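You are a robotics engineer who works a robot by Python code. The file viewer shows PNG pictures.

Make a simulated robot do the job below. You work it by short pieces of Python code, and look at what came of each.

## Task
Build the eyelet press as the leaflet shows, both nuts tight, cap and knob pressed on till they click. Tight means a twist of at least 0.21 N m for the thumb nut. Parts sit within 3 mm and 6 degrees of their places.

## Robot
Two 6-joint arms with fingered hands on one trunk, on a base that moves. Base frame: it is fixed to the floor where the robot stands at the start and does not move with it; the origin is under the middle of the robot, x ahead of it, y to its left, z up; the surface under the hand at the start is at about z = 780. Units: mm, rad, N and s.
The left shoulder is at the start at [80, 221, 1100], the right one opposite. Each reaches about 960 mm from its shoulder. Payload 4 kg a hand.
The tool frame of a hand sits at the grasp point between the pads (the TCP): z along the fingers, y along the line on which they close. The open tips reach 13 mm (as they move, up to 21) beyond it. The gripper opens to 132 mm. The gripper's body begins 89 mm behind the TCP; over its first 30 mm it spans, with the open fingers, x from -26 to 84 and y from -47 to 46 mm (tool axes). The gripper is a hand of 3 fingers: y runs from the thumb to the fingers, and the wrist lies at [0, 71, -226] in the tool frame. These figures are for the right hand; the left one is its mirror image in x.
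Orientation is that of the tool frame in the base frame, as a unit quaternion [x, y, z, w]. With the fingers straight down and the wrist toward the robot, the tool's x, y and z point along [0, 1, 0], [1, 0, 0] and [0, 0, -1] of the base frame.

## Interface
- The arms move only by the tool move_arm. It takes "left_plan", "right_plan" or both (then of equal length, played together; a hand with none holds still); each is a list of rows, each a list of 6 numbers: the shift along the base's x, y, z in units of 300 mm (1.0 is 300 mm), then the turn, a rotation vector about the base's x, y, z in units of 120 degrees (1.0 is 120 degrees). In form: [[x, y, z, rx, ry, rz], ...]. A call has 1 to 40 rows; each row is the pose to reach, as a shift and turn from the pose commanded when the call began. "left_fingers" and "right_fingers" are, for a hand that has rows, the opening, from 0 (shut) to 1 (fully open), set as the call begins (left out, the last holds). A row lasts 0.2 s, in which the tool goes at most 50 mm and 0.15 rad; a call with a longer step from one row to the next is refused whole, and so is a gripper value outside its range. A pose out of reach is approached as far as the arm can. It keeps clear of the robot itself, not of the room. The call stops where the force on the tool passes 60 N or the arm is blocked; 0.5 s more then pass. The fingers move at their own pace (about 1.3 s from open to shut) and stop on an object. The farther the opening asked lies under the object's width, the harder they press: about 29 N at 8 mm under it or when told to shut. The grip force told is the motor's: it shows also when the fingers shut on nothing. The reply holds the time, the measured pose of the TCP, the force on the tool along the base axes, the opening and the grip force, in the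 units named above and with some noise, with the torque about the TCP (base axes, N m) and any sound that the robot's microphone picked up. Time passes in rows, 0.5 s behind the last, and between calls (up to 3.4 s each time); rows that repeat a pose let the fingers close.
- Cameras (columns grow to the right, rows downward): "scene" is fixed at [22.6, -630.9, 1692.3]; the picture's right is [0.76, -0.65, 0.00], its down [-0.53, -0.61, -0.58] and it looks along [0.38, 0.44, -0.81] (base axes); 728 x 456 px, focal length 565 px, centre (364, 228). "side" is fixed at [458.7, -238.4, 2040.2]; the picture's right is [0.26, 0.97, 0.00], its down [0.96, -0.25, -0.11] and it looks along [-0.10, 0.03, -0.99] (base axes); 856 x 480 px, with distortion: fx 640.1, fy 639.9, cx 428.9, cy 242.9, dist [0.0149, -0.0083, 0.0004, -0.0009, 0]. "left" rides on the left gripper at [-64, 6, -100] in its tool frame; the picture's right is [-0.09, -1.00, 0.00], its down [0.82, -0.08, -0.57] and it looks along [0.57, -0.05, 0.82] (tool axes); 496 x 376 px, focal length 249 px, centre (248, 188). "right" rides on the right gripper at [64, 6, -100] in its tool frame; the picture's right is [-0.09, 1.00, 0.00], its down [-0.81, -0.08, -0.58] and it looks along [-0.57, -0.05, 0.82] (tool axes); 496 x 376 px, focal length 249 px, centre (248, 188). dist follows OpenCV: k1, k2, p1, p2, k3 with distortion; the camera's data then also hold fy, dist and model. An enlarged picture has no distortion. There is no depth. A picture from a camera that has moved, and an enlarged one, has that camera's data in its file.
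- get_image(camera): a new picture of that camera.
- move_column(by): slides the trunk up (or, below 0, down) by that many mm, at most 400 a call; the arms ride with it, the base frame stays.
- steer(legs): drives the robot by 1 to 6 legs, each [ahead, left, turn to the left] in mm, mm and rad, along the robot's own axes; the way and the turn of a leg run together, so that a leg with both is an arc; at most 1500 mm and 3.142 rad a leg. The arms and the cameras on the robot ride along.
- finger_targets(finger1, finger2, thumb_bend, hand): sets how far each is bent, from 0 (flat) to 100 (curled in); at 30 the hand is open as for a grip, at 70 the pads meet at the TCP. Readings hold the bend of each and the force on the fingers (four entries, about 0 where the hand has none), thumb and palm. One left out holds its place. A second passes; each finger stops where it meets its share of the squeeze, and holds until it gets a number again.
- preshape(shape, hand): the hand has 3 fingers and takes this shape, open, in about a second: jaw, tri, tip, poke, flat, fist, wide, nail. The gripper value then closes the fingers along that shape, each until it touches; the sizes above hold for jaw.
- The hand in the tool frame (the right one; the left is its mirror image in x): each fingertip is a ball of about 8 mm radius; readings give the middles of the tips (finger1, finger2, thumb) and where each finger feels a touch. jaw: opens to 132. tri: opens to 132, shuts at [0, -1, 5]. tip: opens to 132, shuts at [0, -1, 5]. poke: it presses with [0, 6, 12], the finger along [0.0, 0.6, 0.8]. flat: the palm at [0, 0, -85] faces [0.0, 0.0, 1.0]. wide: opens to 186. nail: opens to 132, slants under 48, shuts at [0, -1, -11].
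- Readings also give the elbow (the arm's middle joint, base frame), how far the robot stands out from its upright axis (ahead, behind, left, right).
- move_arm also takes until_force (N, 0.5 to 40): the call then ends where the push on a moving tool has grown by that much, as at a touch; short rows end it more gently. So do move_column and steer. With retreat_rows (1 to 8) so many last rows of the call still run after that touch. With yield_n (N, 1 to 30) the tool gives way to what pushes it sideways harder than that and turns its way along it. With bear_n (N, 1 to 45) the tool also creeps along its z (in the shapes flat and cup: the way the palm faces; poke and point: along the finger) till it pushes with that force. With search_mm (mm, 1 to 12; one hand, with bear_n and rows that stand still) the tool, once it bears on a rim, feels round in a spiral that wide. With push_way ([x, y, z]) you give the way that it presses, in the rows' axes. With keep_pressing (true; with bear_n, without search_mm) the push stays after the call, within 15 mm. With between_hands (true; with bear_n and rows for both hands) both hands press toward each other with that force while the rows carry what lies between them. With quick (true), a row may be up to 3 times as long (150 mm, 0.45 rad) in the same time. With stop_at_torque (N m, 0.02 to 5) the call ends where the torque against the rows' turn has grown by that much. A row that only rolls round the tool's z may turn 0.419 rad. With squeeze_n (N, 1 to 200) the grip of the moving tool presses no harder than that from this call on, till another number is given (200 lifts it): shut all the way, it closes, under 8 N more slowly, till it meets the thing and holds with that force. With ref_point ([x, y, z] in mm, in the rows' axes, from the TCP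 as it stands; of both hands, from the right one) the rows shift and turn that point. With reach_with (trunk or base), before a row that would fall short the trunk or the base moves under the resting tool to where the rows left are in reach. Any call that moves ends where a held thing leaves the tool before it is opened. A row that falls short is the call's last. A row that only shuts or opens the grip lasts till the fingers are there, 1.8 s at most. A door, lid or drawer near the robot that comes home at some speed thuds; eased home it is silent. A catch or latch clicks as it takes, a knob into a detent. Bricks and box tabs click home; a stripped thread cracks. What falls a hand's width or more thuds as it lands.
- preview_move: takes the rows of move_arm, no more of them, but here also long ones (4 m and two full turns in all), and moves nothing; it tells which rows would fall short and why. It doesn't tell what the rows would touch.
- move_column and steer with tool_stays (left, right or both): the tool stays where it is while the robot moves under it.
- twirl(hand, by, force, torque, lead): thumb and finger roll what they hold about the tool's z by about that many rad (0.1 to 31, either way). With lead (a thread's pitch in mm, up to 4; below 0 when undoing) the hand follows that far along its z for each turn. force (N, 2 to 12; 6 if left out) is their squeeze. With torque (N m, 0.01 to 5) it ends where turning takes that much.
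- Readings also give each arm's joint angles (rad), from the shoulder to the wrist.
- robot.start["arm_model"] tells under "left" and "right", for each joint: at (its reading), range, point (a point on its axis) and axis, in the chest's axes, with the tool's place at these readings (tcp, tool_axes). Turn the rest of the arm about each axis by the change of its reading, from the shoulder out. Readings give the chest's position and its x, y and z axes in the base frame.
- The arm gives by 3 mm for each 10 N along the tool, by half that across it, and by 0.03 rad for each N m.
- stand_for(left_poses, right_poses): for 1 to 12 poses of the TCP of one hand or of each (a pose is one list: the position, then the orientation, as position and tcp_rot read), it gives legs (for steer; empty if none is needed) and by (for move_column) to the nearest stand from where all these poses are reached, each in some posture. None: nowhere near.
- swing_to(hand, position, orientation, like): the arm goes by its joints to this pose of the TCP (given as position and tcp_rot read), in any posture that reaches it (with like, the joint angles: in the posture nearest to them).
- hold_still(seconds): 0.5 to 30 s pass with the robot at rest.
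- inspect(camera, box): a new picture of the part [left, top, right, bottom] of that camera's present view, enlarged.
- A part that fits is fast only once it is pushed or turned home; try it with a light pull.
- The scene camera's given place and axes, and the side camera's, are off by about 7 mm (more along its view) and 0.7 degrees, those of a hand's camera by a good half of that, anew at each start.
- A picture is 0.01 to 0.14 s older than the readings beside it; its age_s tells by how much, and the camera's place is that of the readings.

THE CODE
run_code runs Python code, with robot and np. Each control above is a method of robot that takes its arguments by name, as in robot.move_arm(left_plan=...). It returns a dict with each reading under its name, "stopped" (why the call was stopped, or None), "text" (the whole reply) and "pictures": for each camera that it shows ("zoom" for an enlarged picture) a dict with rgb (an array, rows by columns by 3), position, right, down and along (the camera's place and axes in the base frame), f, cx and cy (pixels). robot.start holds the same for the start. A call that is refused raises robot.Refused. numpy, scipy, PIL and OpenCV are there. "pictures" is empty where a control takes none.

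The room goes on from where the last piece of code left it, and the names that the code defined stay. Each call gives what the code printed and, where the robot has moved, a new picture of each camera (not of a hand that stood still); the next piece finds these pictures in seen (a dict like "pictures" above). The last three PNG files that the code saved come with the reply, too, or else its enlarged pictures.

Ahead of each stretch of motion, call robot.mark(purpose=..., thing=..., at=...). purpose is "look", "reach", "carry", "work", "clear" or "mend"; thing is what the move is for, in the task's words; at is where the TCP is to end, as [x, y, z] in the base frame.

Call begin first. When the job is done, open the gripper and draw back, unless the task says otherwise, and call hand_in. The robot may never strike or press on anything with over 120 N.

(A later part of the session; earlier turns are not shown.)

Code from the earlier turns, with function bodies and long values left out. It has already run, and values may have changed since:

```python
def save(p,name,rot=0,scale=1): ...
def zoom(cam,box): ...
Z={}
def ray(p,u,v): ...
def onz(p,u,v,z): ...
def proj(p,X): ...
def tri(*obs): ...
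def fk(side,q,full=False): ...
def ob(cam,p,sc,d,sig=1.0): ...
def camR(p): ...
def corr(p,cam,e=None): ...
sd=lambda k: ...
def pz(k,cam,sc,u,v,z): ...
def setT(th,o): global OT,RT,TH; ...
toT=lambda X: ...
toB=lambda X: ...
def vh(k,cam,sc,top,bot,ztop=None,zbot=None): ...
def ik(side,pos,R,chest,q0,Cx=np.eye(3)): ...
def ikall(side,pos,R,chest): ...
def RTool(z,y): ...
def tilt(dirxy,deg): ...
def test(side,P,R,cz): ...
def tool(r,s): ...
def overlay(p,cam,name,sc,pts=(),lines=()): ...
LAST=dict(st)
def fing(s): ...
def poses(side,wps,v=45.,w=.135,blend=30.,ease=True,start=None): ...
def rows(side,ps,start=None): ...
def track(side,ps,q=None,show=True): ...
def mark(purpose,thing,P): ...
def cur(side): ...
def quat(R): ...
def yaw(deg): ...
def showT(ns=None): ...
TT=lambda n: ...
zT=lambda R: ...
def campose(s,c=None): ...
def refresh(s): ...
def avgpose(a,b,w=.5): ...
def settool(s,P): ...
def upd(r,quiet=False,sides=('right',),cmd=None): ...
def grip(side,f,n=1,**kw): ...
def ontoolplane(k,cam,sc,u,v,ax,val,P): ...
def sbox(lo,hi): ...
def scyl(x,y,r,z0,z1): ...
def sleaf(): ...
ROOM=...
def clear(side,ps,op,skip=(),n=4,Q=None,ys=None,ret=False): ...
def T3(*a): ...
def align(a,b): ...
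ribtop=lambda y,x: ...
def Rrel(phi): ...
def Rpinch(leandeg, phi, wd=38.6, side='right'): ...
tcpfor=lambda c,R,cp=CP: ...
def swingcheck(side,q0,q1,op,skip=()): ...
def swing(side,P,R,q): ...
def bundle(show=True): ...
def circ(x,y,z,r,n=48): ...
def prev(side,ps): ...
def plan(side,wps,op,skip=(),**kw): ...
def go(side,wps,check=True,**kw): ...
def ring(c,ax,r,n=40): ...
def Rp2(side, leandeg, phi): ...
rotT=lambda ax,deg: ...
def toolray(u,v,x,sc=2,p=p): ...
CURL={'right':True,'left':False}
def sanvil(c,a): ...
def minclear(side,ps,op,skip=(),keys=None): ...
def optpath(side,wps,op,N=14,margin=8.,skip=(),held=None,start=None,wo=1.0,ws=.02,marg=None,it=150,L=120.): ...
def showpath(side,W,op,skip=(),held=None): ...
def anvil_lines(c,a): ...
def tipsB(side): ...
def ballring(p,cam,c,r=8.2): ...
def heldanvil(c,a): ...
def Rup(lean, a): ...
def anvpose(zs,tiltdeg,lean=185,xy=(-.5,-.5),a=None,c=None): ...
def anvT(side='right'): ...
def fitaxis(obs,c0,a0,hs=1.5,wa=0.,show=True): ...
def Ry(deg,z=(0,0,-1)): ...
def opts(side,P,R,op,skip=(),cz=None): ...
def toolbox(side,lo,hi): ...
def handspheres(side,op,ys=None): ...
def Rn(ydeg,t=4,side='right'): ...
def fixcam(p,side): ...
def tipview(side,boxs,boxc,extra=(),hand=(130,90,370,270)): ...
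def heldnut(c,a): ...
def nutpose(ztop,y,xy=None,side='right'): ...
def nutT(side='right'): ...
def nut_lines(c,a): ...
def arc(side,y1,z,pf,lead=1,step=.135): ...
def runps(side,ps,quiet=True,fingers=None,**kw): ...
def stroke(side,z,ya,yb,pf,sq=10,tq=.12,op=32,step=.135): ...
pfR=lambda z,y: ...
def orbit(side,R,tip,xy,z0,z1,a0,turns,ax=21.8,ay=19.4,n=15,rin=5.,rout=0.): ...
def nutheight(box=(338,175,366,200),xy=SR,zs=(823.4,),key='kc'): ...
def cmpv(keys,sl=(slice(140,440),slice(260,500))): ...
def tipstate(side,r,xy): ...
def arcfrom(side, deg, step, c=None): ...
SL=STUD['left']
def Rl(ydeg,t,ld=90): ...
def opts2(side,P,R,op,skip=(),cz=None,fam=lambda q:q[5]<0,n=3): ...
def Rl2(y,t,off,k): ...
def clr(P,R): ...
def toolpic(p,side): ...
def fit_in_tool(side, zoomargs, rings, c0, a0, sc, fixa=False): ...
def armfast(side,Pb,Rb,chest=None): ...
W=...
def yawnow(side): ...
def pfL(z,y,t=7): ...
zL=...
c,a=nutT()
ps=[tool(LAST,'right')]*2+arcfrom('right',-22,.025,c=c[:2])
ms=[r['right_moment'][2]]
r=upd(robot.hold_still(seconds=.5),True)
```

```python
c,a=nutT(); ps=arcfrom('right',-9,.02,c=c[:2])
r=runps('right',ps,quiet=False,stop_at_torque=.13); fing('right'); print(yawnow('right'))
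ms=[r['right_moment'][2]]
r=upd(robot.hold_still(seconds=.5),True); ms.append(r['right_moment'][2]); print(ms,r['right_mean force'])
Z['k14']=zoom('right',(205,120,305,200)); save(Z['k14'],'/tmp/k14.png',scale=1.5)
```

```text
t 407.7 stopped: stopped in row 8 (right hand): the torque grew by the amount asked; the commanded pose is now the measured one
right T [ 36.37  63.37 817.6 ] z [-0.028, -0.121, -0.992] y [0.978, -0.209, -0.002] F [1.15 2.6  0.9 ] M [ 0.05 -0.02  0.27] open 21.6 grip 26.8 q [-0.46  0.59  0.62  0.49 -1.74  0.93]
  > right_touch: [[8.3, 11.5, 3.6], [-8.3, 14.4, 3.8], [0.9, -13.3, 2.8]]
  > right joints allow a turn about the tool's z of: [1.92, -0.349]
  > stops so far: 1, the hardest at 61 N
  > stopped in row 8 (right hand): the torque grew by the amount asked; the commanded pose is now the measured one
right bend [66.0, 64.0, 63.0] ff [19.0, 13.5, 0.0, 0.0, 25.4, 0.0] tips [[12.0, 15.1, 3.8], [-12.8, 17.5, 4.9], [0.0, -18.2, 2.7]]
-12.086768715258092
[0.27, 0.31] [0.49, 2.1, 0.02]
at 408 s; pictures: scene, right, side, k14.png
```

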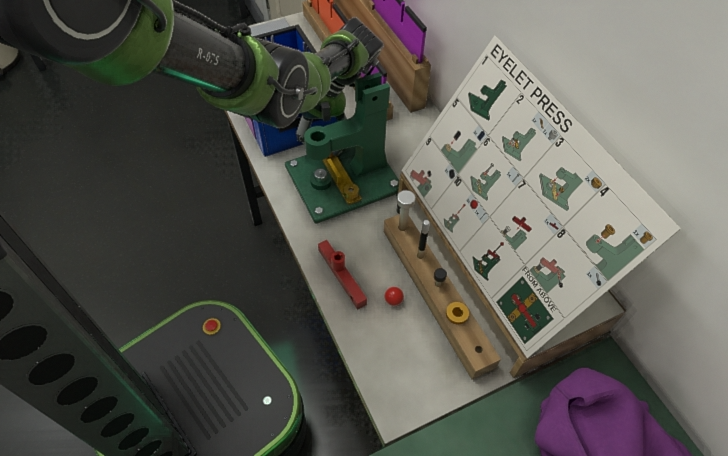

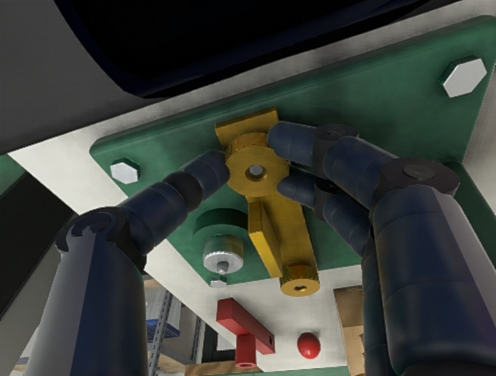

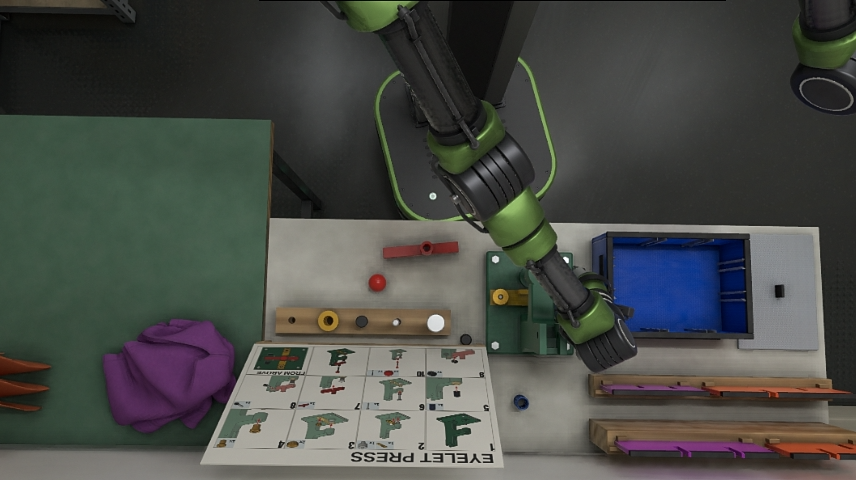

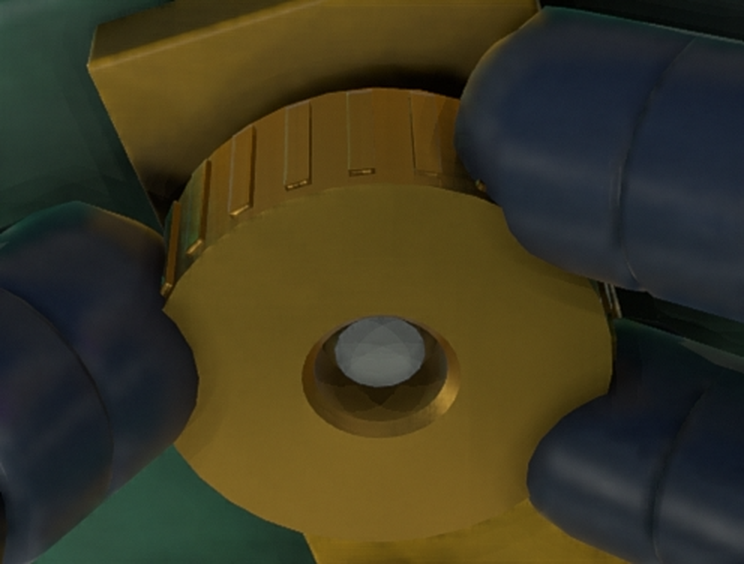

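```python
ROOM['nutLon']=scyl(*SL,15,801,819.6); ch=np.array([3.4,1.1,1489.])
BUSH=np.array([90.7,-384.9,829.6])
for y in(50,60,70,80,90,100,110,120,130): print('pick',y,*opts2('right',tcpfor([90.7,-384.9,830.5],Ry(y),np.array([0,1,4.6])),Ry(y),44,('bush','rack')))
for cz in(1489,1540,1585):
  for y in(90,120,150,180,200):
    print('head',cz,y,opts2('right',(0,0,990),Ry(y),44,('head','arm'),cz=cz)[0],*opts2('right',(0,0,946),Ry(y),44,('head','arm'),cz=cz,n=2))
```

```text
pick 50 [0.37, 0.17, 1.32, -0.59, -1.88, -1.04] [('leaf', -6.6, 'f2'), ('pin', 8.8, 'f1'), ('table', 38.1, 'nail')]
pick 60 [0.35, 0.14, 1.36, -0.64, -1.79, -1.18] [('leaf', -2.1, 'f2'), ('pin', 3.1, 'f1'), ('table', 38.1, 'nail')]
pick 70 [0.34, 0.1, 1.4, -0.67, -1.7, -1.32] [('pin', -0.2, 'f1'), ('leaf', 3.7, 'f2'), ('table', 38.1, 'nail')]
pick 80 [0.34, 0.07, 1.44, -0.7, -1.6, -1.45] [('pin', 0.1, 'f1'), ('leaf', 10.4, 'f2'), ('table', 38.1, 'nail')]
pick 90 [0.33, 0.04, 1.48, -0.7, -1.49, -1.59] [('pin', 3.5, 'f2'), ('leaf', 17.8, 'f2'), ('table', 38.1, 'nail')]
pick 100 [0.34, 0.0, 1.52, -0.69, -1.38, -1.73] [('pin', -0.1, 'f2'), ('leaf', 20.8, 'th'), ('table', 38.1, 'nail')]
pick 110 [0.35, -0.03, 1.55, -0.66, -1.26, -1.88] [('pin', -0.1, 'f2'), ('leaf', 13.2, 'th'), ('table', 38.1, 'nail')]
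pick 120 [0.37, -0.05, 1.58, -0.61, -1.15, -2.05] [('pin', 3.5, 'f2'), ('leaf', 6.0, 'th'), ('table', 38.1, 'nail')]
pick 130 [0.39, -0.08, 1.61, -0.53, -1.05, -2.23] [('leaf', -0.4, 'th'), ('pin', 9.2, 'f2'), ('table', 38.1, 'nail')]
head 1489 90 no ik no ik [('fork', 52.2, 'blk'), ('col', 58.6, 'f2tip')]
head 1489 120 no ik no ik [('col', 47.4, 'th'), ('fork', 52.5, 'th')]
head 1489 150 [-0.67, 0.09, 1.87, -0.71, -1.8, -1.91] [-0.67, 0.07, 1.77, -0.7, -1.71, -1.83] [('col', 26.4, 'th'), ('fork', 31.8, 'th')]
head 1489 180 [-0.63, 0.01, 1.97, -0.53, -1.51, -2.34] [-0.63, -0.02, 1.87, -0.54, -1.4, -2.27] [('col', 20.2, 'th'), ('fork', 25.3, 'th')]
head 1489 200 [-0.58, -0.03, 2.02, -0.32, -1.36, -2.68] [-0.58, -0.06, 1.91, -0.33, -1.24, -2.63] [('col', 22.9, 'th'), ('fork', 28.2, 'th')]
head 1540 90 no ik no ik [('fork', 52.2, 'blk'), ('col', 58.6, 'f2tip')]
head 1540 120 [-0.66, 0.16, 1.63, -0.71, -2.0, -1.41] [-0.66, 0.15, 1.51, -0.68, -1.9, -1.32] [('col', 47.4, 'th'), ('fork', 52.5, 'th')]
head 1540 150 [-0.67, 0.07, 1.75, -0.7, -1.69, -1.81] [-0.67, 0.06, 1.63, -0.69, -1.59, -1.73] [('col', 26.4, 'th'), ('fork', 31.8, 'th')]
head 1540 180 [-0.63, -0.02, 1.85, -0.54, -1.38, -2.26] [-0.63, -0.03, 1.73, -0.55, -1.27, -2.19] [('col', 20.2, 'th'), ('fork', 25.3, 'th')]
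head 1540 200 [-0.58, -0.07, 1.9, -0.33, -1.22, -2.63] [-0.58, -0.08, 1.78, -0.35, -1.1, -2.58] [('col', 22.9, 'th'), ('fork', 28.2, 'th')]
head 1585 90 no ik no ik [('fork', 52.2, 'blk'), ('col', 58.6, 'f2tip')]
head 1585 120 [-0.66, 0.15, 1.51, -0.67, -1.9, -1.32] [-0.66, 0.16, 1.37, -0.65, -1.8, -1.23] [('col', 47.4, 'th'), ('fork', 52.5, 'th')]
head 1585 150 [-0.67, 0.06, 1.63, -0.69, -1.59, -1.73] [-0.67, 0.06, 1.49, -0.69, -1.49, -1.65] [('col', 26.4, 'th'), ('fork', 31.8, 'th')]
head 1585 180 [-0.63, -0.03, 1.73, -0.55, -1.27, -2.19] [-0.63, -0.03, 1.6, -0.58, -1.16, -2.12] [('col', 20.2, 'th'), ('fork', 25.3, 'th')]
head 1585 200 [-0.58, -0.08, 1.78, -0.35, -1.09, -2.58] [-0.58, -0.07, 1.64, -0.38, -0.97, -2.52] [('col', 22.9, 'th'), ('fork', 28.2, 'th')]
at 408 s; pictures: none, as the robot has not moved
```

```python
Rb=Ry(120); Pb=tcpfor([90.7,-384.9,830.5],Rb,np.array([0,1.3,4.6])); P,R=cur('right')
Wold=W
st_=(P+[0,1,20],R)
W=optpath('right',[Wold[16],Wold[13],Wold[10],Wold[7],((-20,-250,890),Rn(110,4)),((55,-375,880),Rb),(Pb+[-2,-3,30],Rb)],36,N=22,margin=16,start=st_,it=90,ws=.01,marg={'nutLon':6})
showpath('right',W,36)
ps=plan('right',[(P+[0,.5,8],R),st_]+W+[(Pb+[0,0,12],Rb)],41,v=34,w=.1,blend=10)
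```

```text
[ 20.7  60.7 841. ] [ 0.12 -0.12 -0.98] [ 0.99 -0.02  0.13] [(8.4, 'nutLon', 'nail'), (14.0, 'studL', 'nail'), (16.7, 'head', 'blk')]
[  4.6  55.8 842.5] [ 0.26 -0.1  -0.96] [0.96 0.16 0.24] [(12.4, 'nutLon', 'nail'), (15.9, 'head', 'blk'), (17.1, 'studL', 'nail')]
[-11.3  49.3 842.2] [ 0.36 -0.06 -0.93] [0.89 0.33 0.32] [(17.5, 'head', 'f2'), (17.8, 'nutLon', 'nail'), (18.1, 'box', 'cam')]
[-26.3  40.9 841.4] [ 0.43 -0.01 -0.9 ] [0.79 0.49 0.37] [(16.5, 'head', 'f2'), (19.2, 'plate', 'nail'), (19.3, 'box', 'cam')]
[-39.4  30.1 840.6] [ 0.48  0.04 -0.88] [0.68 0.62 0.39] [(15.6, 'head', 'f2'), (18.4, 'plate', 'nail'), (27.4, 'boss', 'nail')]
[-49.8  16.3 840.4] [ 0.5   0.08 -0.86] [0.56 0.73 0.39] [(15.4, 'head', 'f2'), (20.9, 'plate', 'nail'), (25.9, 'anvil', 'nail')]
[-56.8  -0.7 841.3] [ 0.5   0.12 -0.86] [0.44 0.82 0.37] [(15.5, 'head', 'f2'), (23.9, 'plate', 'nail'), (24.9, 'anvil', 'nail')]
[-60.2 -20.6 843.4] [ 0.49  0.15 -0.86] [0.33 0.88 0.34] [(16.4, 'head', 'f2'), (26.8, 'plate', 'nail'), (27.0, 'anvil', 'nail')]
[-60.5 -43.  846.5] [ 0.46  0.17 -0.87] [0.22 0.93 0.3 ] [(19.8, 'head', 'f2'), (28.4, 'bolt', 'nail'), (29.3, 'plate', 'nail')]
[-58.3 -67.2 850.5] [ 0.43  0.19 -0.89] [0.12 0.96 0.26] [(28.2, 'head', 'f2'), (33.0, 'plate', 'nail'), (36.1, 'bolt', 'nail')]
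[-54.1 -92.9 854.9] [ 0.38  0.19 -0.9 ] [0.03 0.98 0.22] [(37.0, 'lever', 'nail'), (42.3, 'head', 'f2'), (44.6, 'bolt', 'nail')]
[ -48.  -120.   859.4] [ 0.33  0.19 -0.92] [-0.06  0.98  0.18] [(31.6, 'levboss', 'th'), (34.1, 'lever', 'nail'), (49.2, 'plate', 'nail')]
[ -40.6 -148.   863.5] [ 0.28  0.18 -0.94] [-0.13  0.98  0.14] [(20.6, 'levboss', 'nail'), (39.5, 'lever', 'nail'), (62.0, 'table', 'nail')]
[ -31.9 -176.6  866.8] [ 0.23  0.16 -0.96] [-0.2   0.97  0.11] [(16.3, 'levboss', 'nail'), (45.0, 'lever', 'nail'), (66.1, 'table', 'nail')]
[ -22.2 -205.5  869.3] [ 0.19  0.14 -0.97] [-0.26  0.96  0.09] [(21.4, 'levboss', 'nail'), (48.7, 'lever', 'nail'), (69.3, 'table', 'nail')]
[ -11.5 -234.6  871. ] [ 0.15  0.12 -0.98] [-0.31  0.95  0.07] [(21.1, 'levboss', 'nail'), (50.6, 'lever', 'nail'), (55.2, 'knob', 'nail')]
[   0.4 -263.3  871.9] [ 0.12  0.1  -0.99] [-0.36  0.93  0.05] [(39.4, 'levboss', 'nail'), (44.2, 'knob', 'nail'), (52.8, 'lever', 'nail')]
[  13.7 -291.3  872.1] [ 0.09  0.08 -0.99] [-0.4   0.92  0.04] [(46.4, 'pin', 'thtip'), (47.1, 'knob', 'nail'), (50.3, 'rack', 'nail')]
[  29.  -318.2  871.6] [ 0.06  0.06 -1.  ] [-0.44  0.9   0.03] [(35.4, 'pin', 'thtip'), (40.5, 'rack', 'nail'), (45.3, 'knob', 'nail')]
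[  46.5 -343.8  870.4] [ 0.04  0.04 -1.  ] [-0.46  0.89  0.02] [(27.0, 'pin', 'f2tip'), (28.7, 'bush', 'nail'), (34.3, 'rack', 'nail')]
[  66.6 -367.5  868.4] [ 0.02  0.02 -1.  ] [-0.49  0.87  0.01] [(13.5, 'pin', 'f2tip'), (22.9, 'bush', 'nail'), (32.1, 'rack', 'nail')]
[  89.4 -389.   865.1] [ 0.  0. -1.] [-0.5   0.87  0.  ] [(16.8, 'leaf', 'th'), (18.2, 'pin', 'f2tip'), (21.1, 'bush', 'nail')]
32 rows, max err 0.0 qmin [-0.83 -0.36  0.7  -0.64 -1.9  -2.1 ] qmax [ 0.38  0.56  1.95  0.49 -1.18  0.96] qend [ 0.38 -0.06  1.62 -0.6  -1.18 -2.08] max dq 0.2
clear: [('pin', (5.6, 'f2', 31)), ('nutLon', (6.3, 'f2tip', 0)), ('leaf', (8.0, 'th', 31)), ('bush', (8.4, 'thtip', 31)), ('rack', (11.2, 'nail', 31)), ('fork', (13.1, 'wrist', 0))]
preview: every row is in reach
at 408 s; pictures: scene, side
```

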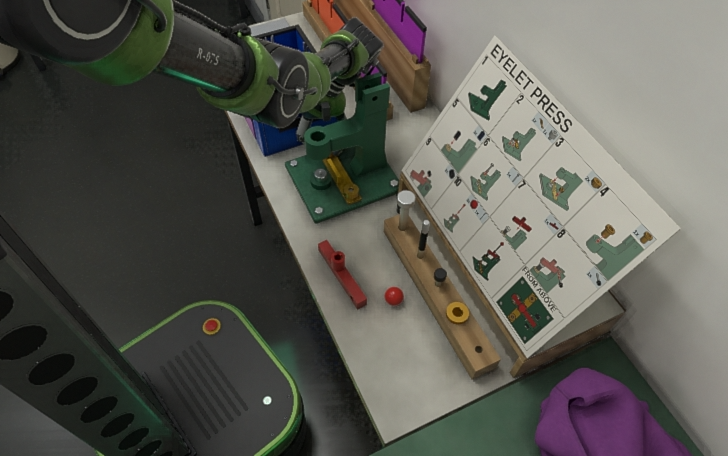

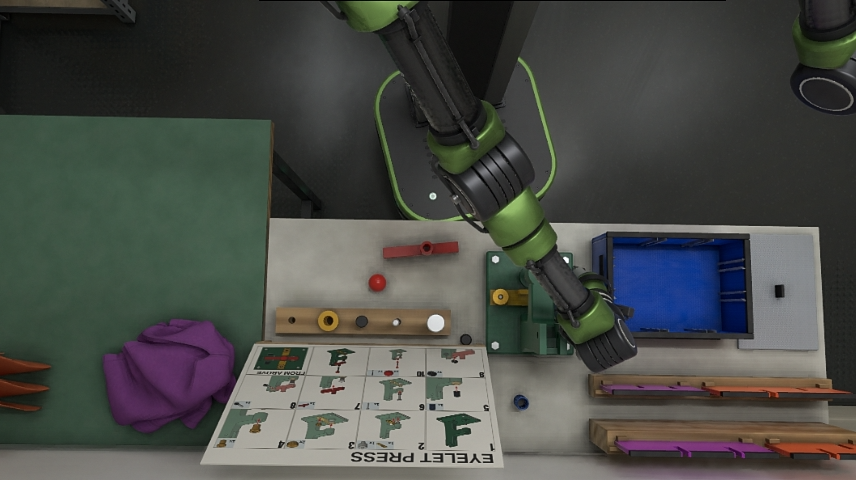

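```python
ps=[tool(LAST,'right')]*3+poses('right',[(P+[0,.5,8],R),st_]+W+[(Pb+[0,0,15],Rb)],v=33,w=.1,blend=10); print(len(ps),prev('right',ps))
mark('reach','bush',Pb)
r=runps('right',ps,quiet=False,fingers=41/132); fing('right')
tipview('right',None,(425,285,490,345),[circ(*BUSH,19),circ(*BUSH,8.5),circ(90.7,-384.9,820.3,19)],hand=(160,90,350,230))
Z['p1s']=zoom('side',(470,235,600,365)); save(Z['p1s'],'/tmp/p1s.png',scale=1.3)
```

```text
35 every row is in reach
t 417.2 stopped: None
right T [  91.39 -386.92  850.65] z [-0.004, -0.0, -1.0] y [-0.498, 0.867, 0.002] F [0.21 0.37 0.2 ] M [-0.02  0.01  0.  ] open 42.3 grip 0.0 q [ 0.38 -0.06  1.64 -0.59 -1.19 -2.08]
  > right joints allow a turn about the tool's z of: [1.396, -0.698]
  > stops so far: 1, the hardest at 61 N
right bend [58.0, 58.0, 57.0] ff [0.1, 0.1, 0.0, 0.0, 0.0, 0.0] tips [[12.1, 27.7, 4.5], [-12.0, 27.6, 5.2], [-0.2, -28.7, 3.9]]
at 417 s; pictures: scene, right, side, vc.png, vh.png, p1s.png
```

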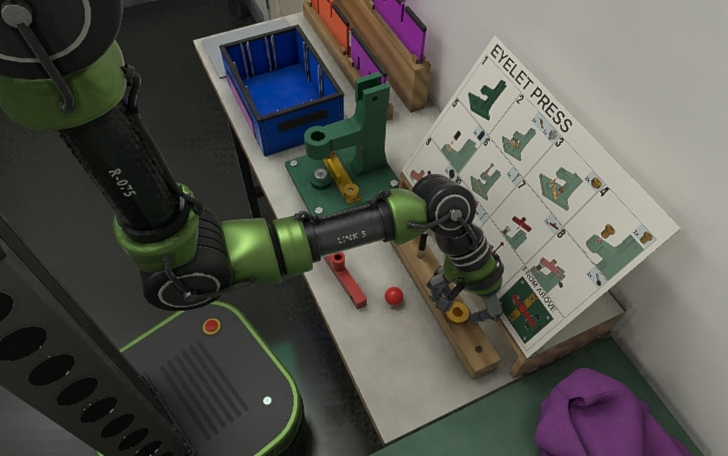

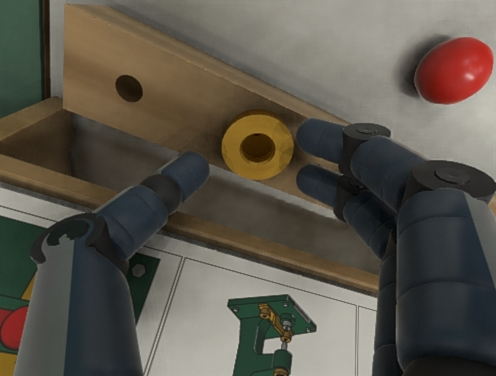

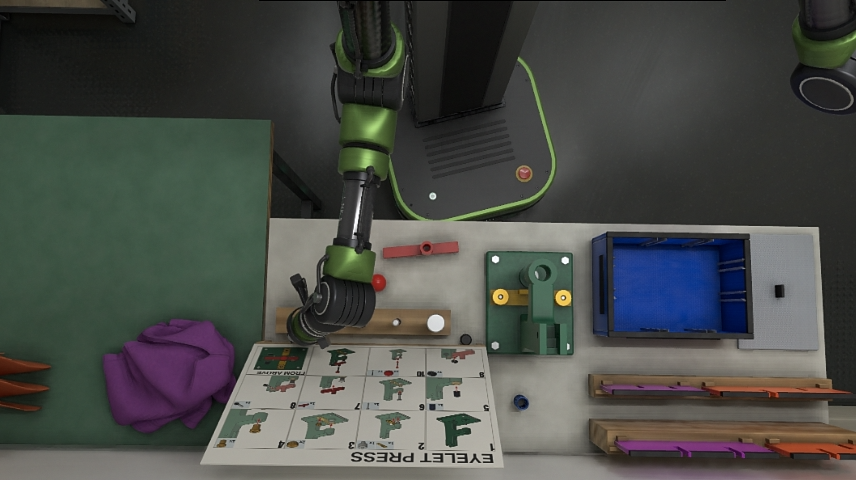

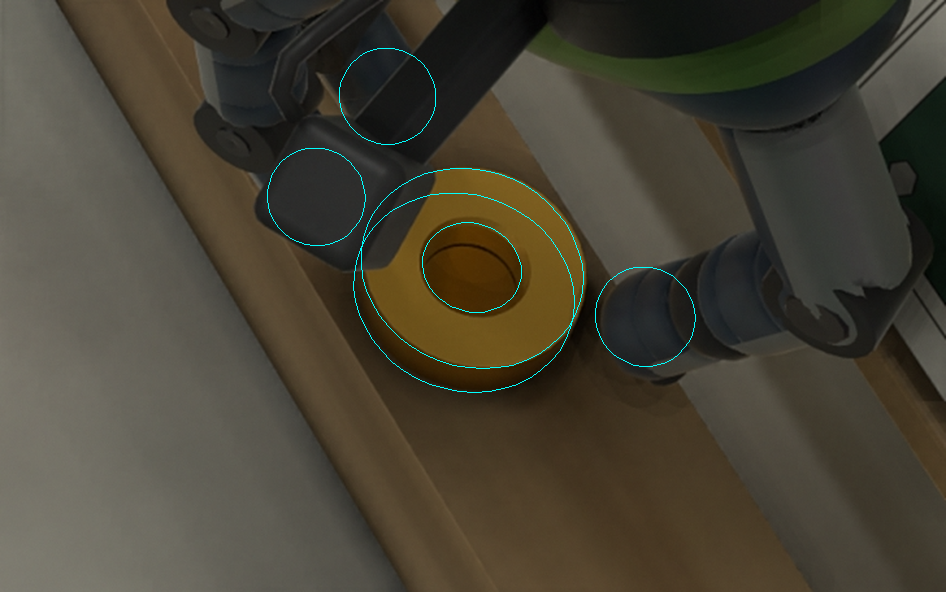

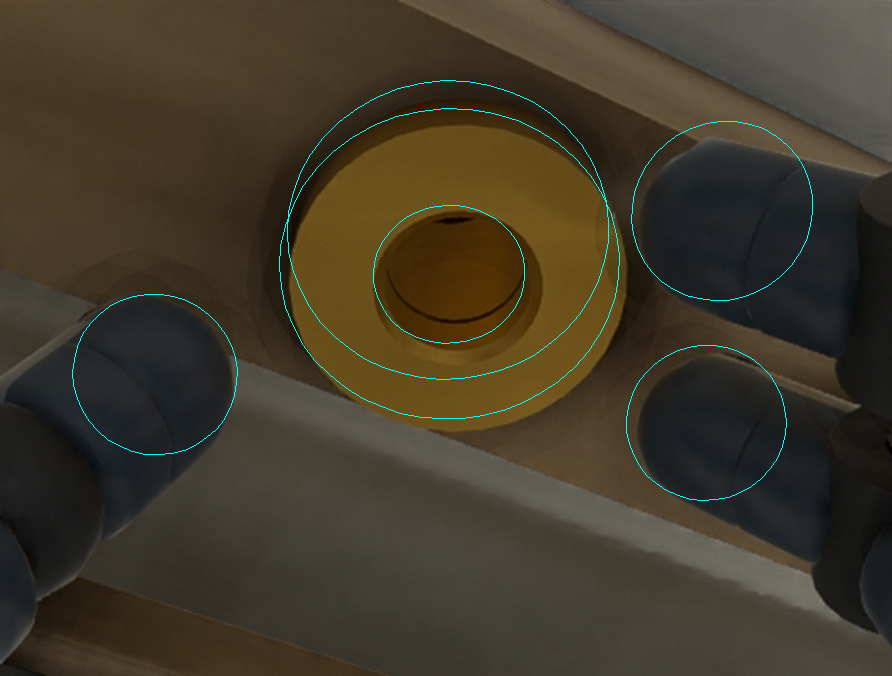

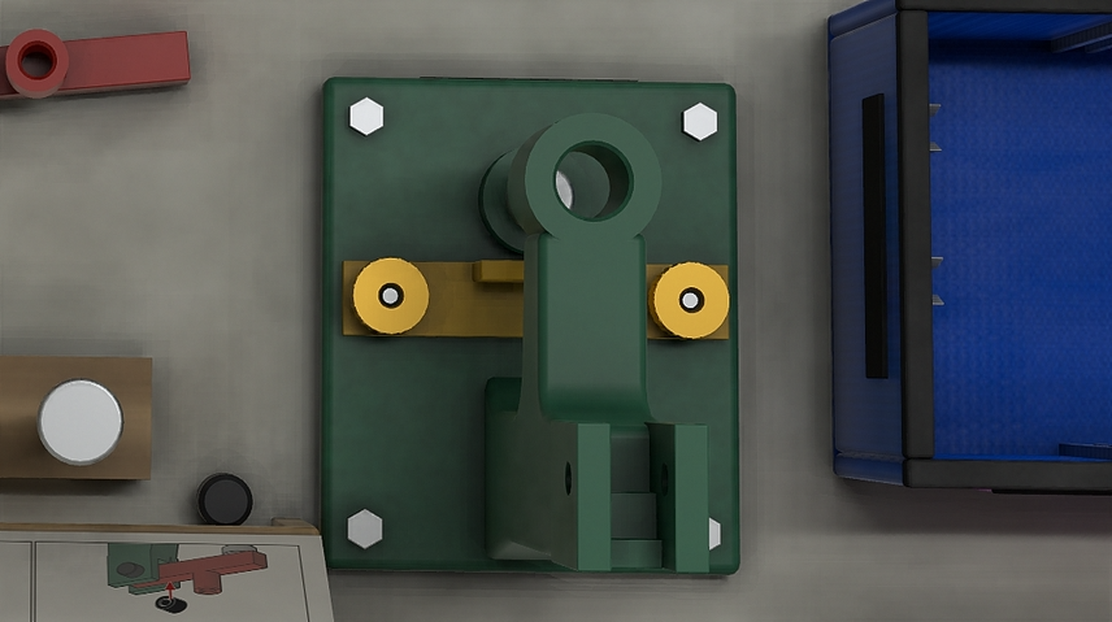

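```python
P0,R0=tool(LAST,'right'); settool('right',(P0-R0@np.array([0,.9,0]),R0))
r=go('right',[(Pb+[0,0,4],Rb),(Pb+[0,0,-6],Rb)],v=2.5,blend=1,until_force=3); fing('right'); print(r.get('right_touch'))
r=grip('right',0,5,squeeze_n=12,bear_n=3); print(r.get('right_touch'))
Z['b5']=zoom('right',(195,110,315,210)); save(Z['b5'],'/tmp/b5.png',scale=1.8)
tipview('right',None,(425,285,490,345),[circ(*BUSH,19)],hand=None)
```

```text
t 419.9 stopped: stopped in row 11 (right hand): the force on the tool changed by as much as was asked; the commanded pose now lies on the row's line, as far along as the tool got
right T [  92.07 -386.44  834.24] z [-0.003, -0.001, -1.0] y [-0.497, 0.868, 0.001] F [-1.42 -0.49  4.2 ] M [0.02 0.01 0.01] open 39.2 grip 0.1 q [ 0.37 -0.05  1.58 -0.61 -1.16 -2.05]
  > right_touch: [[9.2, 27.8, 15.0], [-13.7, 28.7, 15.2], [-2.0, -32.0, 14.7]]
  > right joints allow a turn about the tool's z of: [1.571, -0.698]
  > stops so far: 1, the hardest at 61 N
  > stopped in row 11 (right hand): the force on the tool changed by as much as was asked; the commanded pose now lies on the row's line, as far along as the tool got
right bend [57.0, 57.0, 58.0] ff [0.6, 1.3, 0.0, 0.1, 1.1, 0.0] tips [[12.1, 28.2, 6.1], [-11.1, 29.5, 5.5], [-0.2, -28.7, 3.9]]
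[[9.2, 27.8, 15.0], [-13.7, 28.7, 15.2], [-2.0, -32.0, 14.7]]
t 421.3 stopped: None
right T [  90.42 -386.59  834.07] z [-0.004, -0.001, -1.0] y [-0.497, 0.868, 0.001] F [-1.36 -1.1   3.5 ] M [ 0.   -0.01  0.01] open 30.7 grip 9.8 q [ 0.37 -0.06  1.59 -0.61 -1.16 -2.05]
  > right_mean force: [0.01, 0.19, 2.61]
  > right_touch: [[8.8, 18.2, 6.4], [-11.4, 19.1, 7.5], [-2.5, -18.1, 5.9]]
  > right joints allow a turn about the tool's z of: [1.571, -0.698]
  > stops so far: 1, the hardest at 61 N
right bend [61.0, 61.0, 61.0] ff [4.3, 5.5, 0.0, 0.0, 9.6, 0.1] tips [[11.8, 22.6, 4.4], [-12.4, 23.9, 4.8], [0.0, -23.7, 4.5]]
[[8.8, 18.2, 6.4], [-11.4, 19.1, 7.5], [-2.5, -18.1, 5.9]]
at 421 s; pictures: scene, right, side, b5.png, vc.png
```

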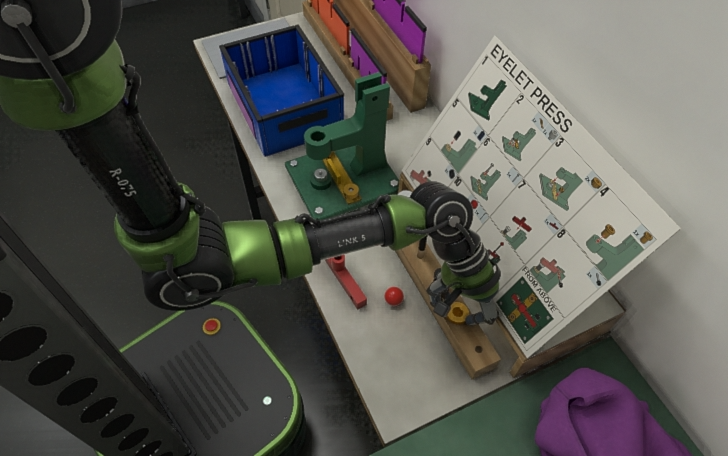

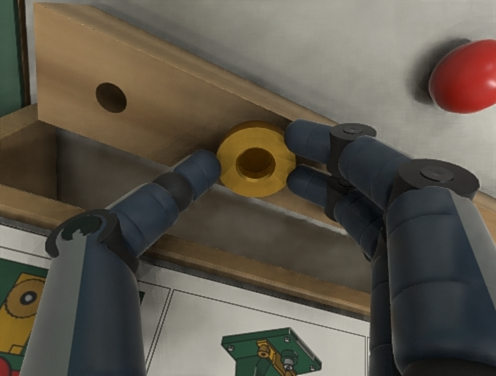

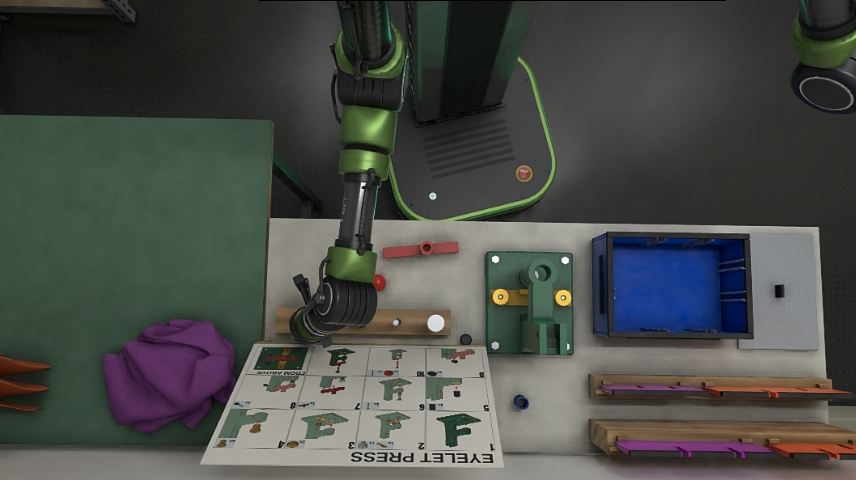

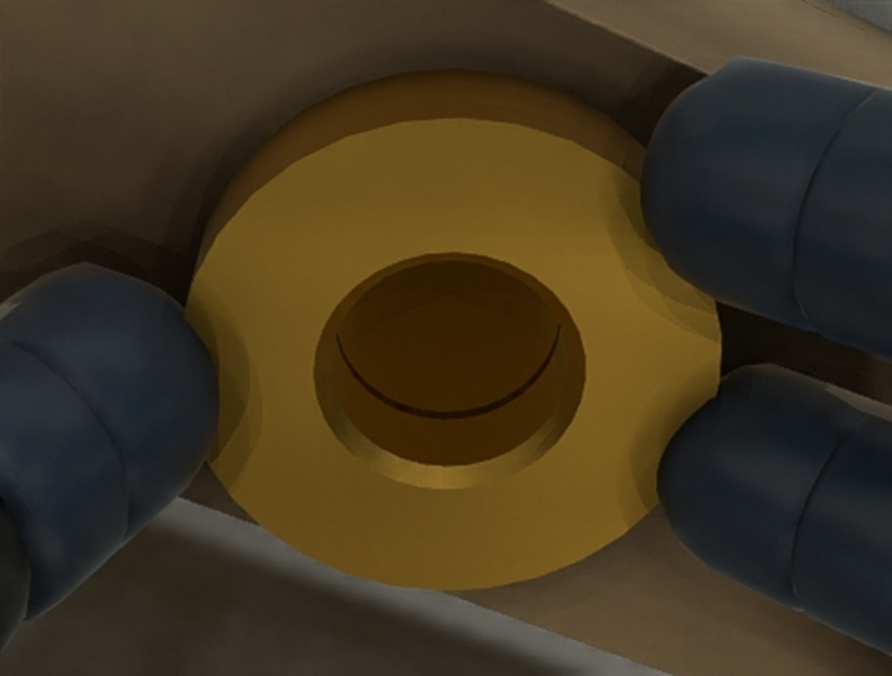

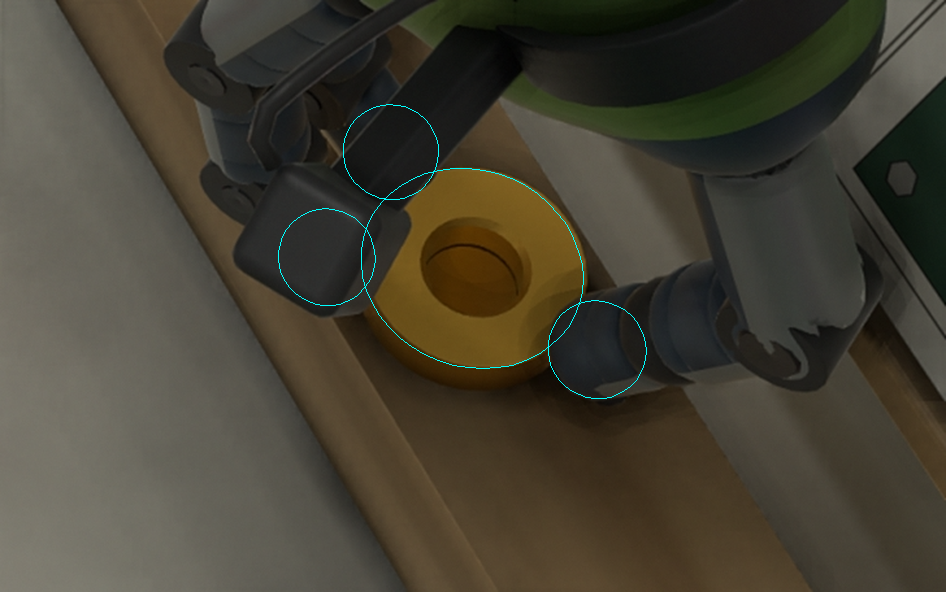

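```python
mark('carry','bush',(0,0,946))
P,R=cur('right')
r=go('right',[(P+[0,0,16],R)],v=5); fing('right'); print(r.get('right_touch'))
Z['b6']=zoom('right',(195,110,315,210)); save(Z['b6'],'/tmp/b6.png',scale=1.8)
tipview('right',None,(425,285,490,345),[circ(90.7,-384.9,845.6,19)],hand=None)
```

```text
t 422.8 stopped: stopped in row 5 (right hand): the held thing left the tool; the commanded pose is now the measured one
right T [  91.94 -387.21  846.08] z [-0.004, -0.0, -1.0] y [-0.498, 0.867, 0.002] F [-0.41 -0.01 -0.3 ] M [0.   0.   0.01] open 19.5 grip 11.5 q [ 0.38 -0.06  1.62 -0.59 -1.18 -2.08]
  > right joints allow a turn about the tool's z of: [1.396, -0.698]
  > stops so far: 1, the hardest at 61 N
  > stopped in row 5 (right hand): the held thing left the tool; the commanded pose is now the measured one
right bend [69.0, 69.0, 66.0] ff [0.0, 0.1, 0.1, 0.0, 0.0, 0.0] tips [[12.6, 12.0, 3.2], [-12.0, 12.2, 2.9], [0.0, -11.8, -0.1]]
None
at 423 s; pictures: scene, right, side, b6.png, vc.png
```

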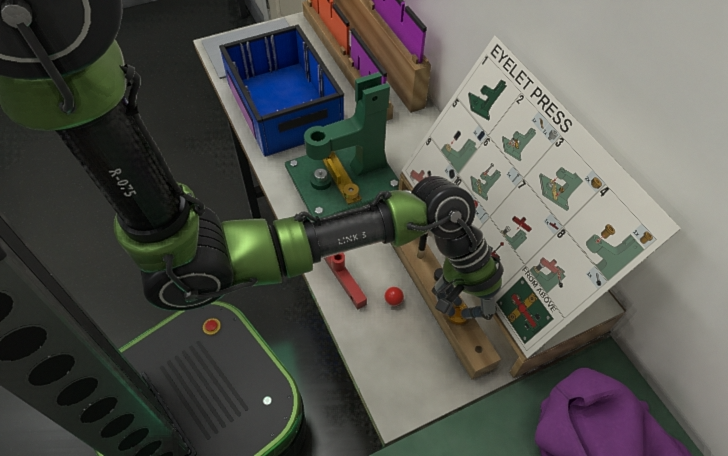

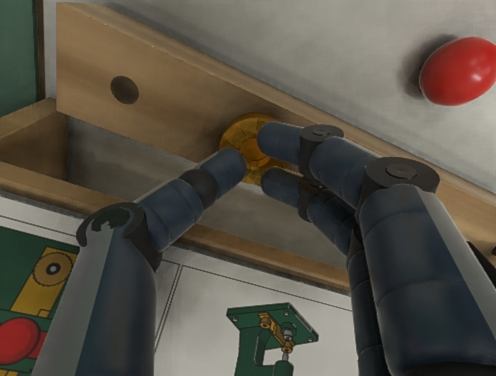

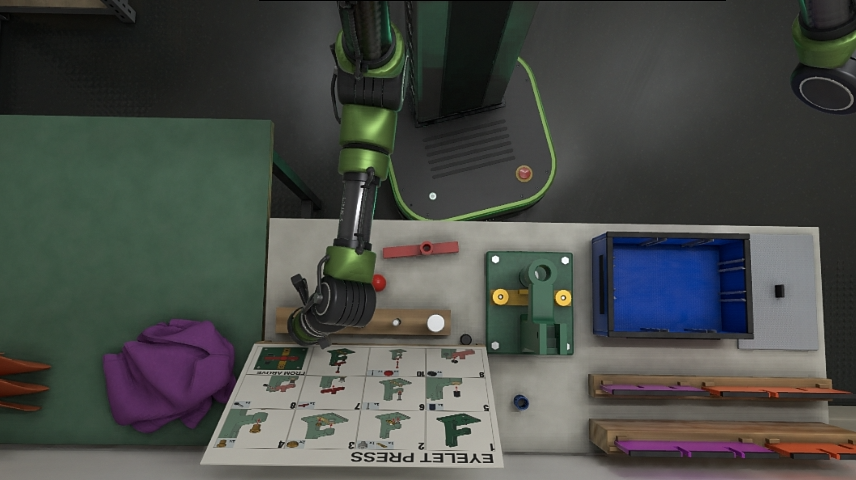

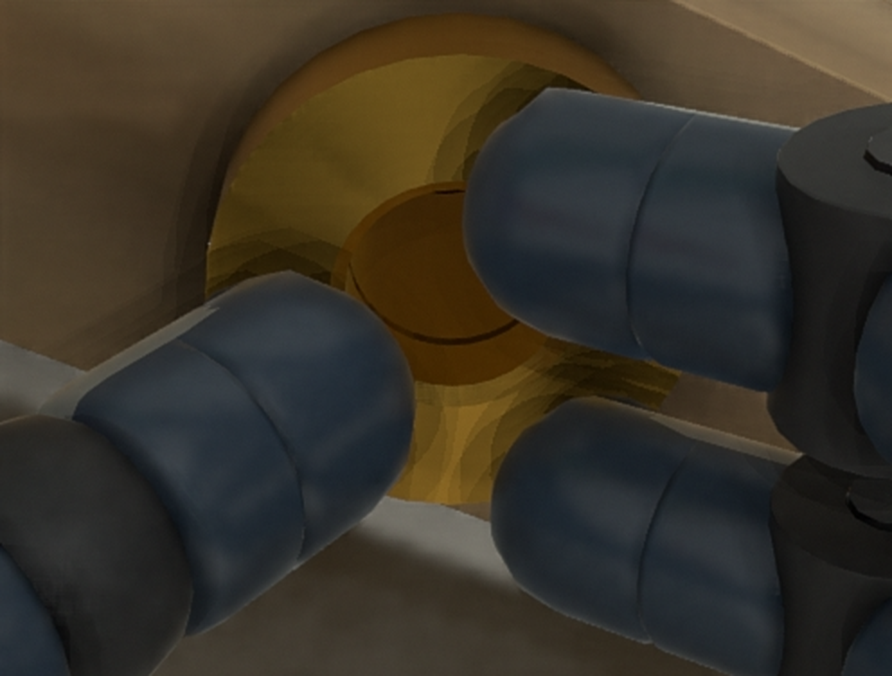

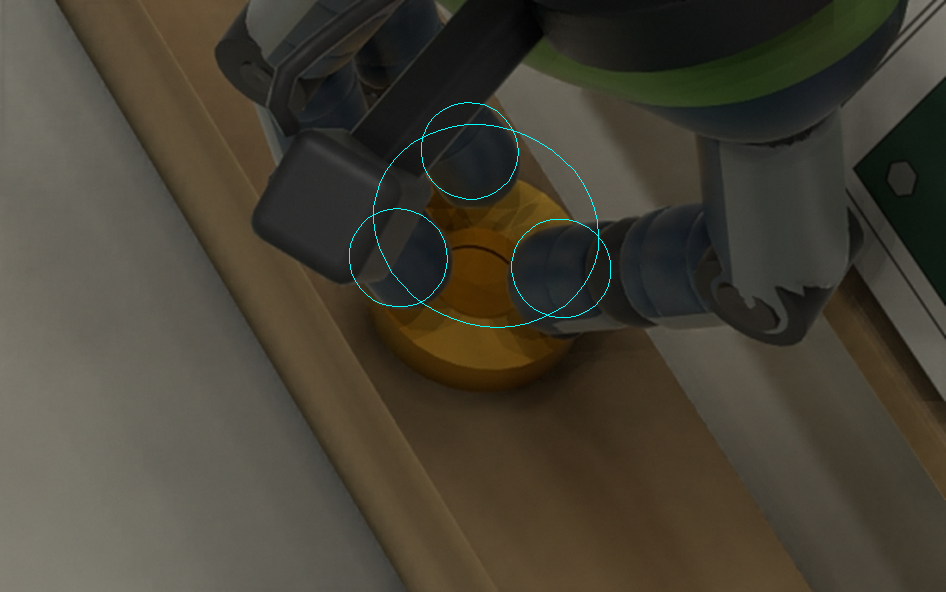

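```python
P0,R0=tool(LAST,'right')
def toolpts(side,C): P0,R0=tool(LAST,side); return np.array(C,float)@R0.T+P0
cc=np.array([64,6,-100.]); al=np.array([-.57,-.05,.82]); dn=np.array([-.81,-.08,-.58]); rt=np.array([-.09,1,0])
def cambox(d0,d1,h,w): 
    C=np.array([cc+al*a+dn*b+rt*c for a in(d0,d1) for b in(-h,h) for c in(-w,w)]); B=toolpts('right',C)
    return C,[B[[i,j]] for i in range(8) for j in range(i+1,8) if bin(i^j).count('1')==1]
C,L=cambox(-19,-1,10,10); print(C.max(0),C.min(0))
Z['c1s']=zoom('side',(280,262,330,300)); overlay(Z['c1s'],'side','/tmp/o1.png',1.2,lines=L)
Z['c1c']=zoom('scene',(425,285,470,325)); overlay(Z['c1c'],'scene','/tmp/o2.png',1.3,lines=L)
```

```text
[ 83.83  17.75 -95.02] [  55.57   -4.75 -121.38]
at 423 s; pictures: o1.png, o2.png
```

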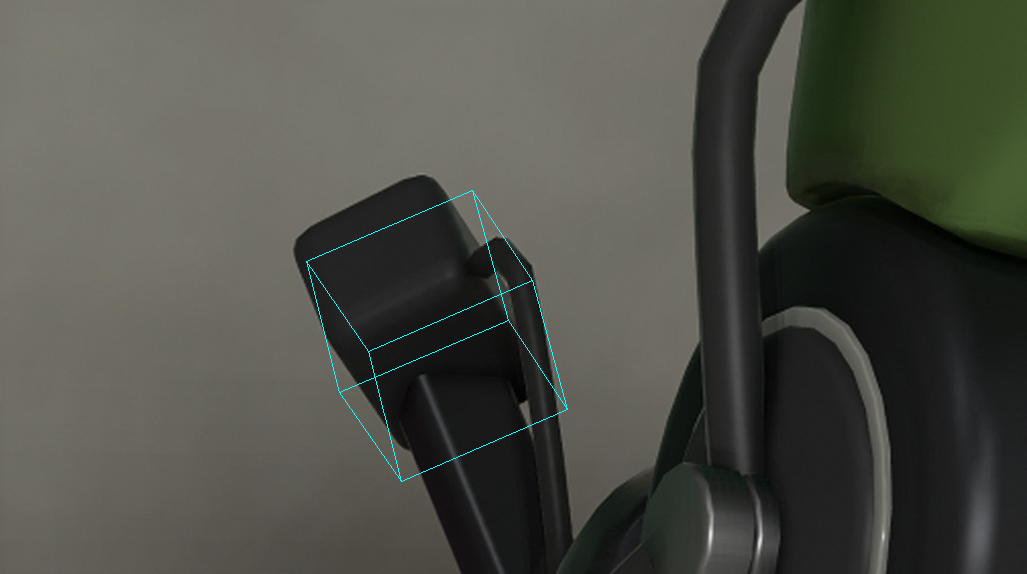

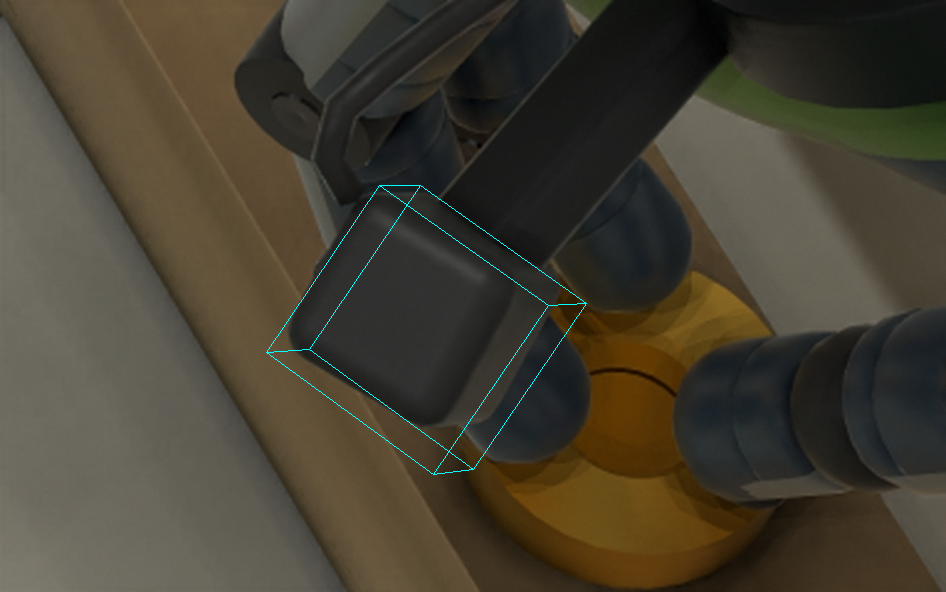

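```python
_handspheres2=handspheres
def handspheres(side,op,ys=None):
    P,r,nm=_handspheres2(side,op,ys); m=1 if side=='right' else -1
    k=[i for i in range(len(nm)) if nm[i] not in('cam','nail')]; X=[[m*72.5,4,-111]]+[[m*x,4,z] for x,z in((34,-122),(46,-119),(58,-116))]; rr=[14,9,9,9]; nn=['cam']*4
    for i,(x,sg) in enumerate([(12,1),(-12,1),(0,-1)]):
        if i==1 and CURL[side]: continue
        y=op/2+8 if ys is None else ys[i]; th=np.radians(np.interp(y,[8,25,74],[47,37,0]))
        for dx in(-4.3,4.3):
            for a in(-2.5,6): X.append([m*(x+dx),sg*(y+9.3*np.cos(th)-a*np.sin(th)),4.5+8.6*np.sin(th)+a*np.cos(th)]); rr.append(.8); nn.append('nail')
    return np.vstack([P[k],X]),np.r_[r[k],rr],[nm[i] for i in k]+nn
CPB=np.array([6,0,4.9])
for lean in(160,170,180):
  for phi in(68,72,76):
    R=Rpinch(lean,phi,wd=50); Pp=tcpfor([90.7,-384.9,828.4],R,CPB)
    print(lean,phi,*opts2('right',Pp,R,42,('bush',),n=4))
for lean in(140,160,180):
    R=Rpinch(lean,72,wd=50)
    print('head',lean,opts2('right',tcpfor([0,0,980],R,CPB),R,33)[0],*opts2('right',tcpfor([0,0,939.3],R,CPB),R,33))
```

```text
160 68 [0.12, -0.29, 1.41, -1.28, -1.1, 0.23] [('pin', -2.6, 'f1'), ('rack', -2.1, 'nail'), ('leaf', 13.8, 'nail'), ('table', 17.6, 'cam')]
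160 72 [0.1, -0.28, 1.35, -1.36, -1.1, 0.35] [('pin', -2.3, 'f1'), ('rack', -1.6, 'nail'), ('table', 8.4, 'cam'), ('leaf', 14.6, 'nail')]
160 76 [0.09, -0.27, 1.29, -1.44, -1.11, 0.48] [('pin', -2.2, 'f1'), ('rack', -1.1, 'thtip'), ('table', -0.6, 'cam'), ('leaf', 15.7, 'nail')]
170 68 [0.26, -0.34, 1.45, -1.38, -0.82, 0.16] [('rack', -2.1, 'nail'), ('pin', 2.7, 'f1'), ('leaf', 17.1, 'nail'), ('table', 17.6, 'cam')]
170 72 [0.26, -0.34, 1.39, -1.5, -0.82, 0.32] [('rack', -1.6, 'nail'), ('pin', 2.9, 'f1'), ('table', 8.4, 'cam'), ('leaf', 18.1, 'nail')]
170 76 [0.25, -0.32, 1.33, -1.62, -0.83, 0.49] [('rack', -2.1, 'th'), ('table', -0.6, 'cam'), ('pin', 3.1, 'f1'), ('leaf', 19.5, 'nail')]
180 68 [0.45, -0.37, 1.47, -1.5, -0.5, 0.1] [('rack', -2.1, 'nail'), ('pin', 8.1, 'f1'), ('table', 17.6, 'cam'), ('leaf', 21.2, 'nail')]
180 72 [0.46, -0.36, 1.41, -1.71, -0.49, 0.35] [('rack', -1.6, 'nail'), ('table', 8.4, 'cam'), ('pin', 8.5, 'f1'), ('leaf', 22.4, 'nail')]
180 76 [0.47, -0.35, 1.34, -1.92, -0.51, 0.6] [('rack', -2.1, 'th'), ('table', -0.6, 'cam'), ('pin', 8.9, 'f1'), ('leaf', 23.9, 'nail')]
head 140 no ik no ik [('head', 0.1, 'thtip'), ('arm', 1.3, 'f1tip'), ('box', 23.3, 'cam')]
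head 160 no ik no ik [('head', 0.1, 'thtip'), ('arm', 4.5, 'f1tip'), ('col', 53.2, 'nail')]
head 180 [-1.06, -0.05, 1.61, -1.13, -2.01, 0.18] [-1.06, -0.03, 1.47, -1.08, -1.95, 0.3] [('head', 0.1, 'thtip'), ('arm', 9.9, 'nail'), ('col', 59.9, 'nail')]
at 423 s; pictures: none, as the robot has not moved
```

```python
Rt=RTool([0.782,-0.009,-0.623],[-0.188,0.95,-0.249]); Pt=np.array([-38.29,-16.55,844.38])
for nm,s_,c_ in[('nail corner low',(249,340),(580,456)),('nail corner high',(328,423),(629,349))]:
    X,e=T3(('b1s','side',1.3,*s_),('b1c','scene',1.4,*c_)); print(nm,Rt.T@RT@(X-Pt),e)
def ballc(k,cam,sc,uv):
    uv=np.array(uv,float); A=np.c_[2*uv,np.ones(len(uv))]; s=np.linalg.lstsq(A,(uv**2).sum(1),rcond=None)[0]; return s[:2],np.sqrt(s[2]+s[:2]@s[:2])
cs,rs_=ballc('b1s','side',1.3,[(441,290),(436,345),(415,378),(385,395),(345,401),(310,385)]); cc_,rc_=ballc('b1c','scene',1.4,[(480,268),(530,272),(575,292),(603,330),(600,390)]); print(cs,rs_,cc_,rc_)
X,e=T3(('b1s','side',1.3,*cs),('b1c','scene',1.4,*cc_)); print('ball',Rt.T@RT@(X-Pt),e)
for h in(8,9,10,11):
    print(h,end=' '); fit_in_tool('right',(195,110,315,210),[(0,19,[(190,305),(240,205),(330,143),(450,118),(560,135),(630,175),(722,340),(650,512),(560,568),(450,590),(340,572),(250,520)]),(-h,19,[(250,155),(340,92),(450,69),(550,85),(620,122)])],[0,1,5],[0,0,-1],1.8,fixa=True)
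Z['r1s']=zoom('side',(240,300,420,400)); save(Z['r1s'],'/tmp/o1.png',scale=1.3)
Z['r1c']=zoom('scene',(440,300,600,400)); save(Z['r1c'],'/tmp/o2.png',scale=1.4)
p=robot.get_image(camera='right')['pictures']['right']; Z['r1h']=fixcam(p,'right'); save(p,'/tmp/o3.png',scale=2)
```

```text
nail corner low [  3.47 -24.13  12.14] [0.23 0.23]
nail corner high [ -6.2  -20.22  15.69] [0.25 0.25]
[356.8  313.47] 86.61218415728098 [509.16 362.17] 96.34360443531531
ball [ -1.08 -15.78   7.42] [0.06 0.06]
8 c [-1.36  1.23  3.48] a [-0.001, 0.0, -1.0] rms px 2.1
9 c [-1.65  1.21  3.85] a [0.0, 0.0, -1.0] rms px 1.7
10 c [-1.92  1.18  4.14] a [0.002, 0.0, -1.0] rms px 2.6
11 c [-2.22  1.15  4.56] a [0.003, 0.001, -1.0] rms px 3.9
at 423 s; pictures: o1.png, o2.png, o3.png
```

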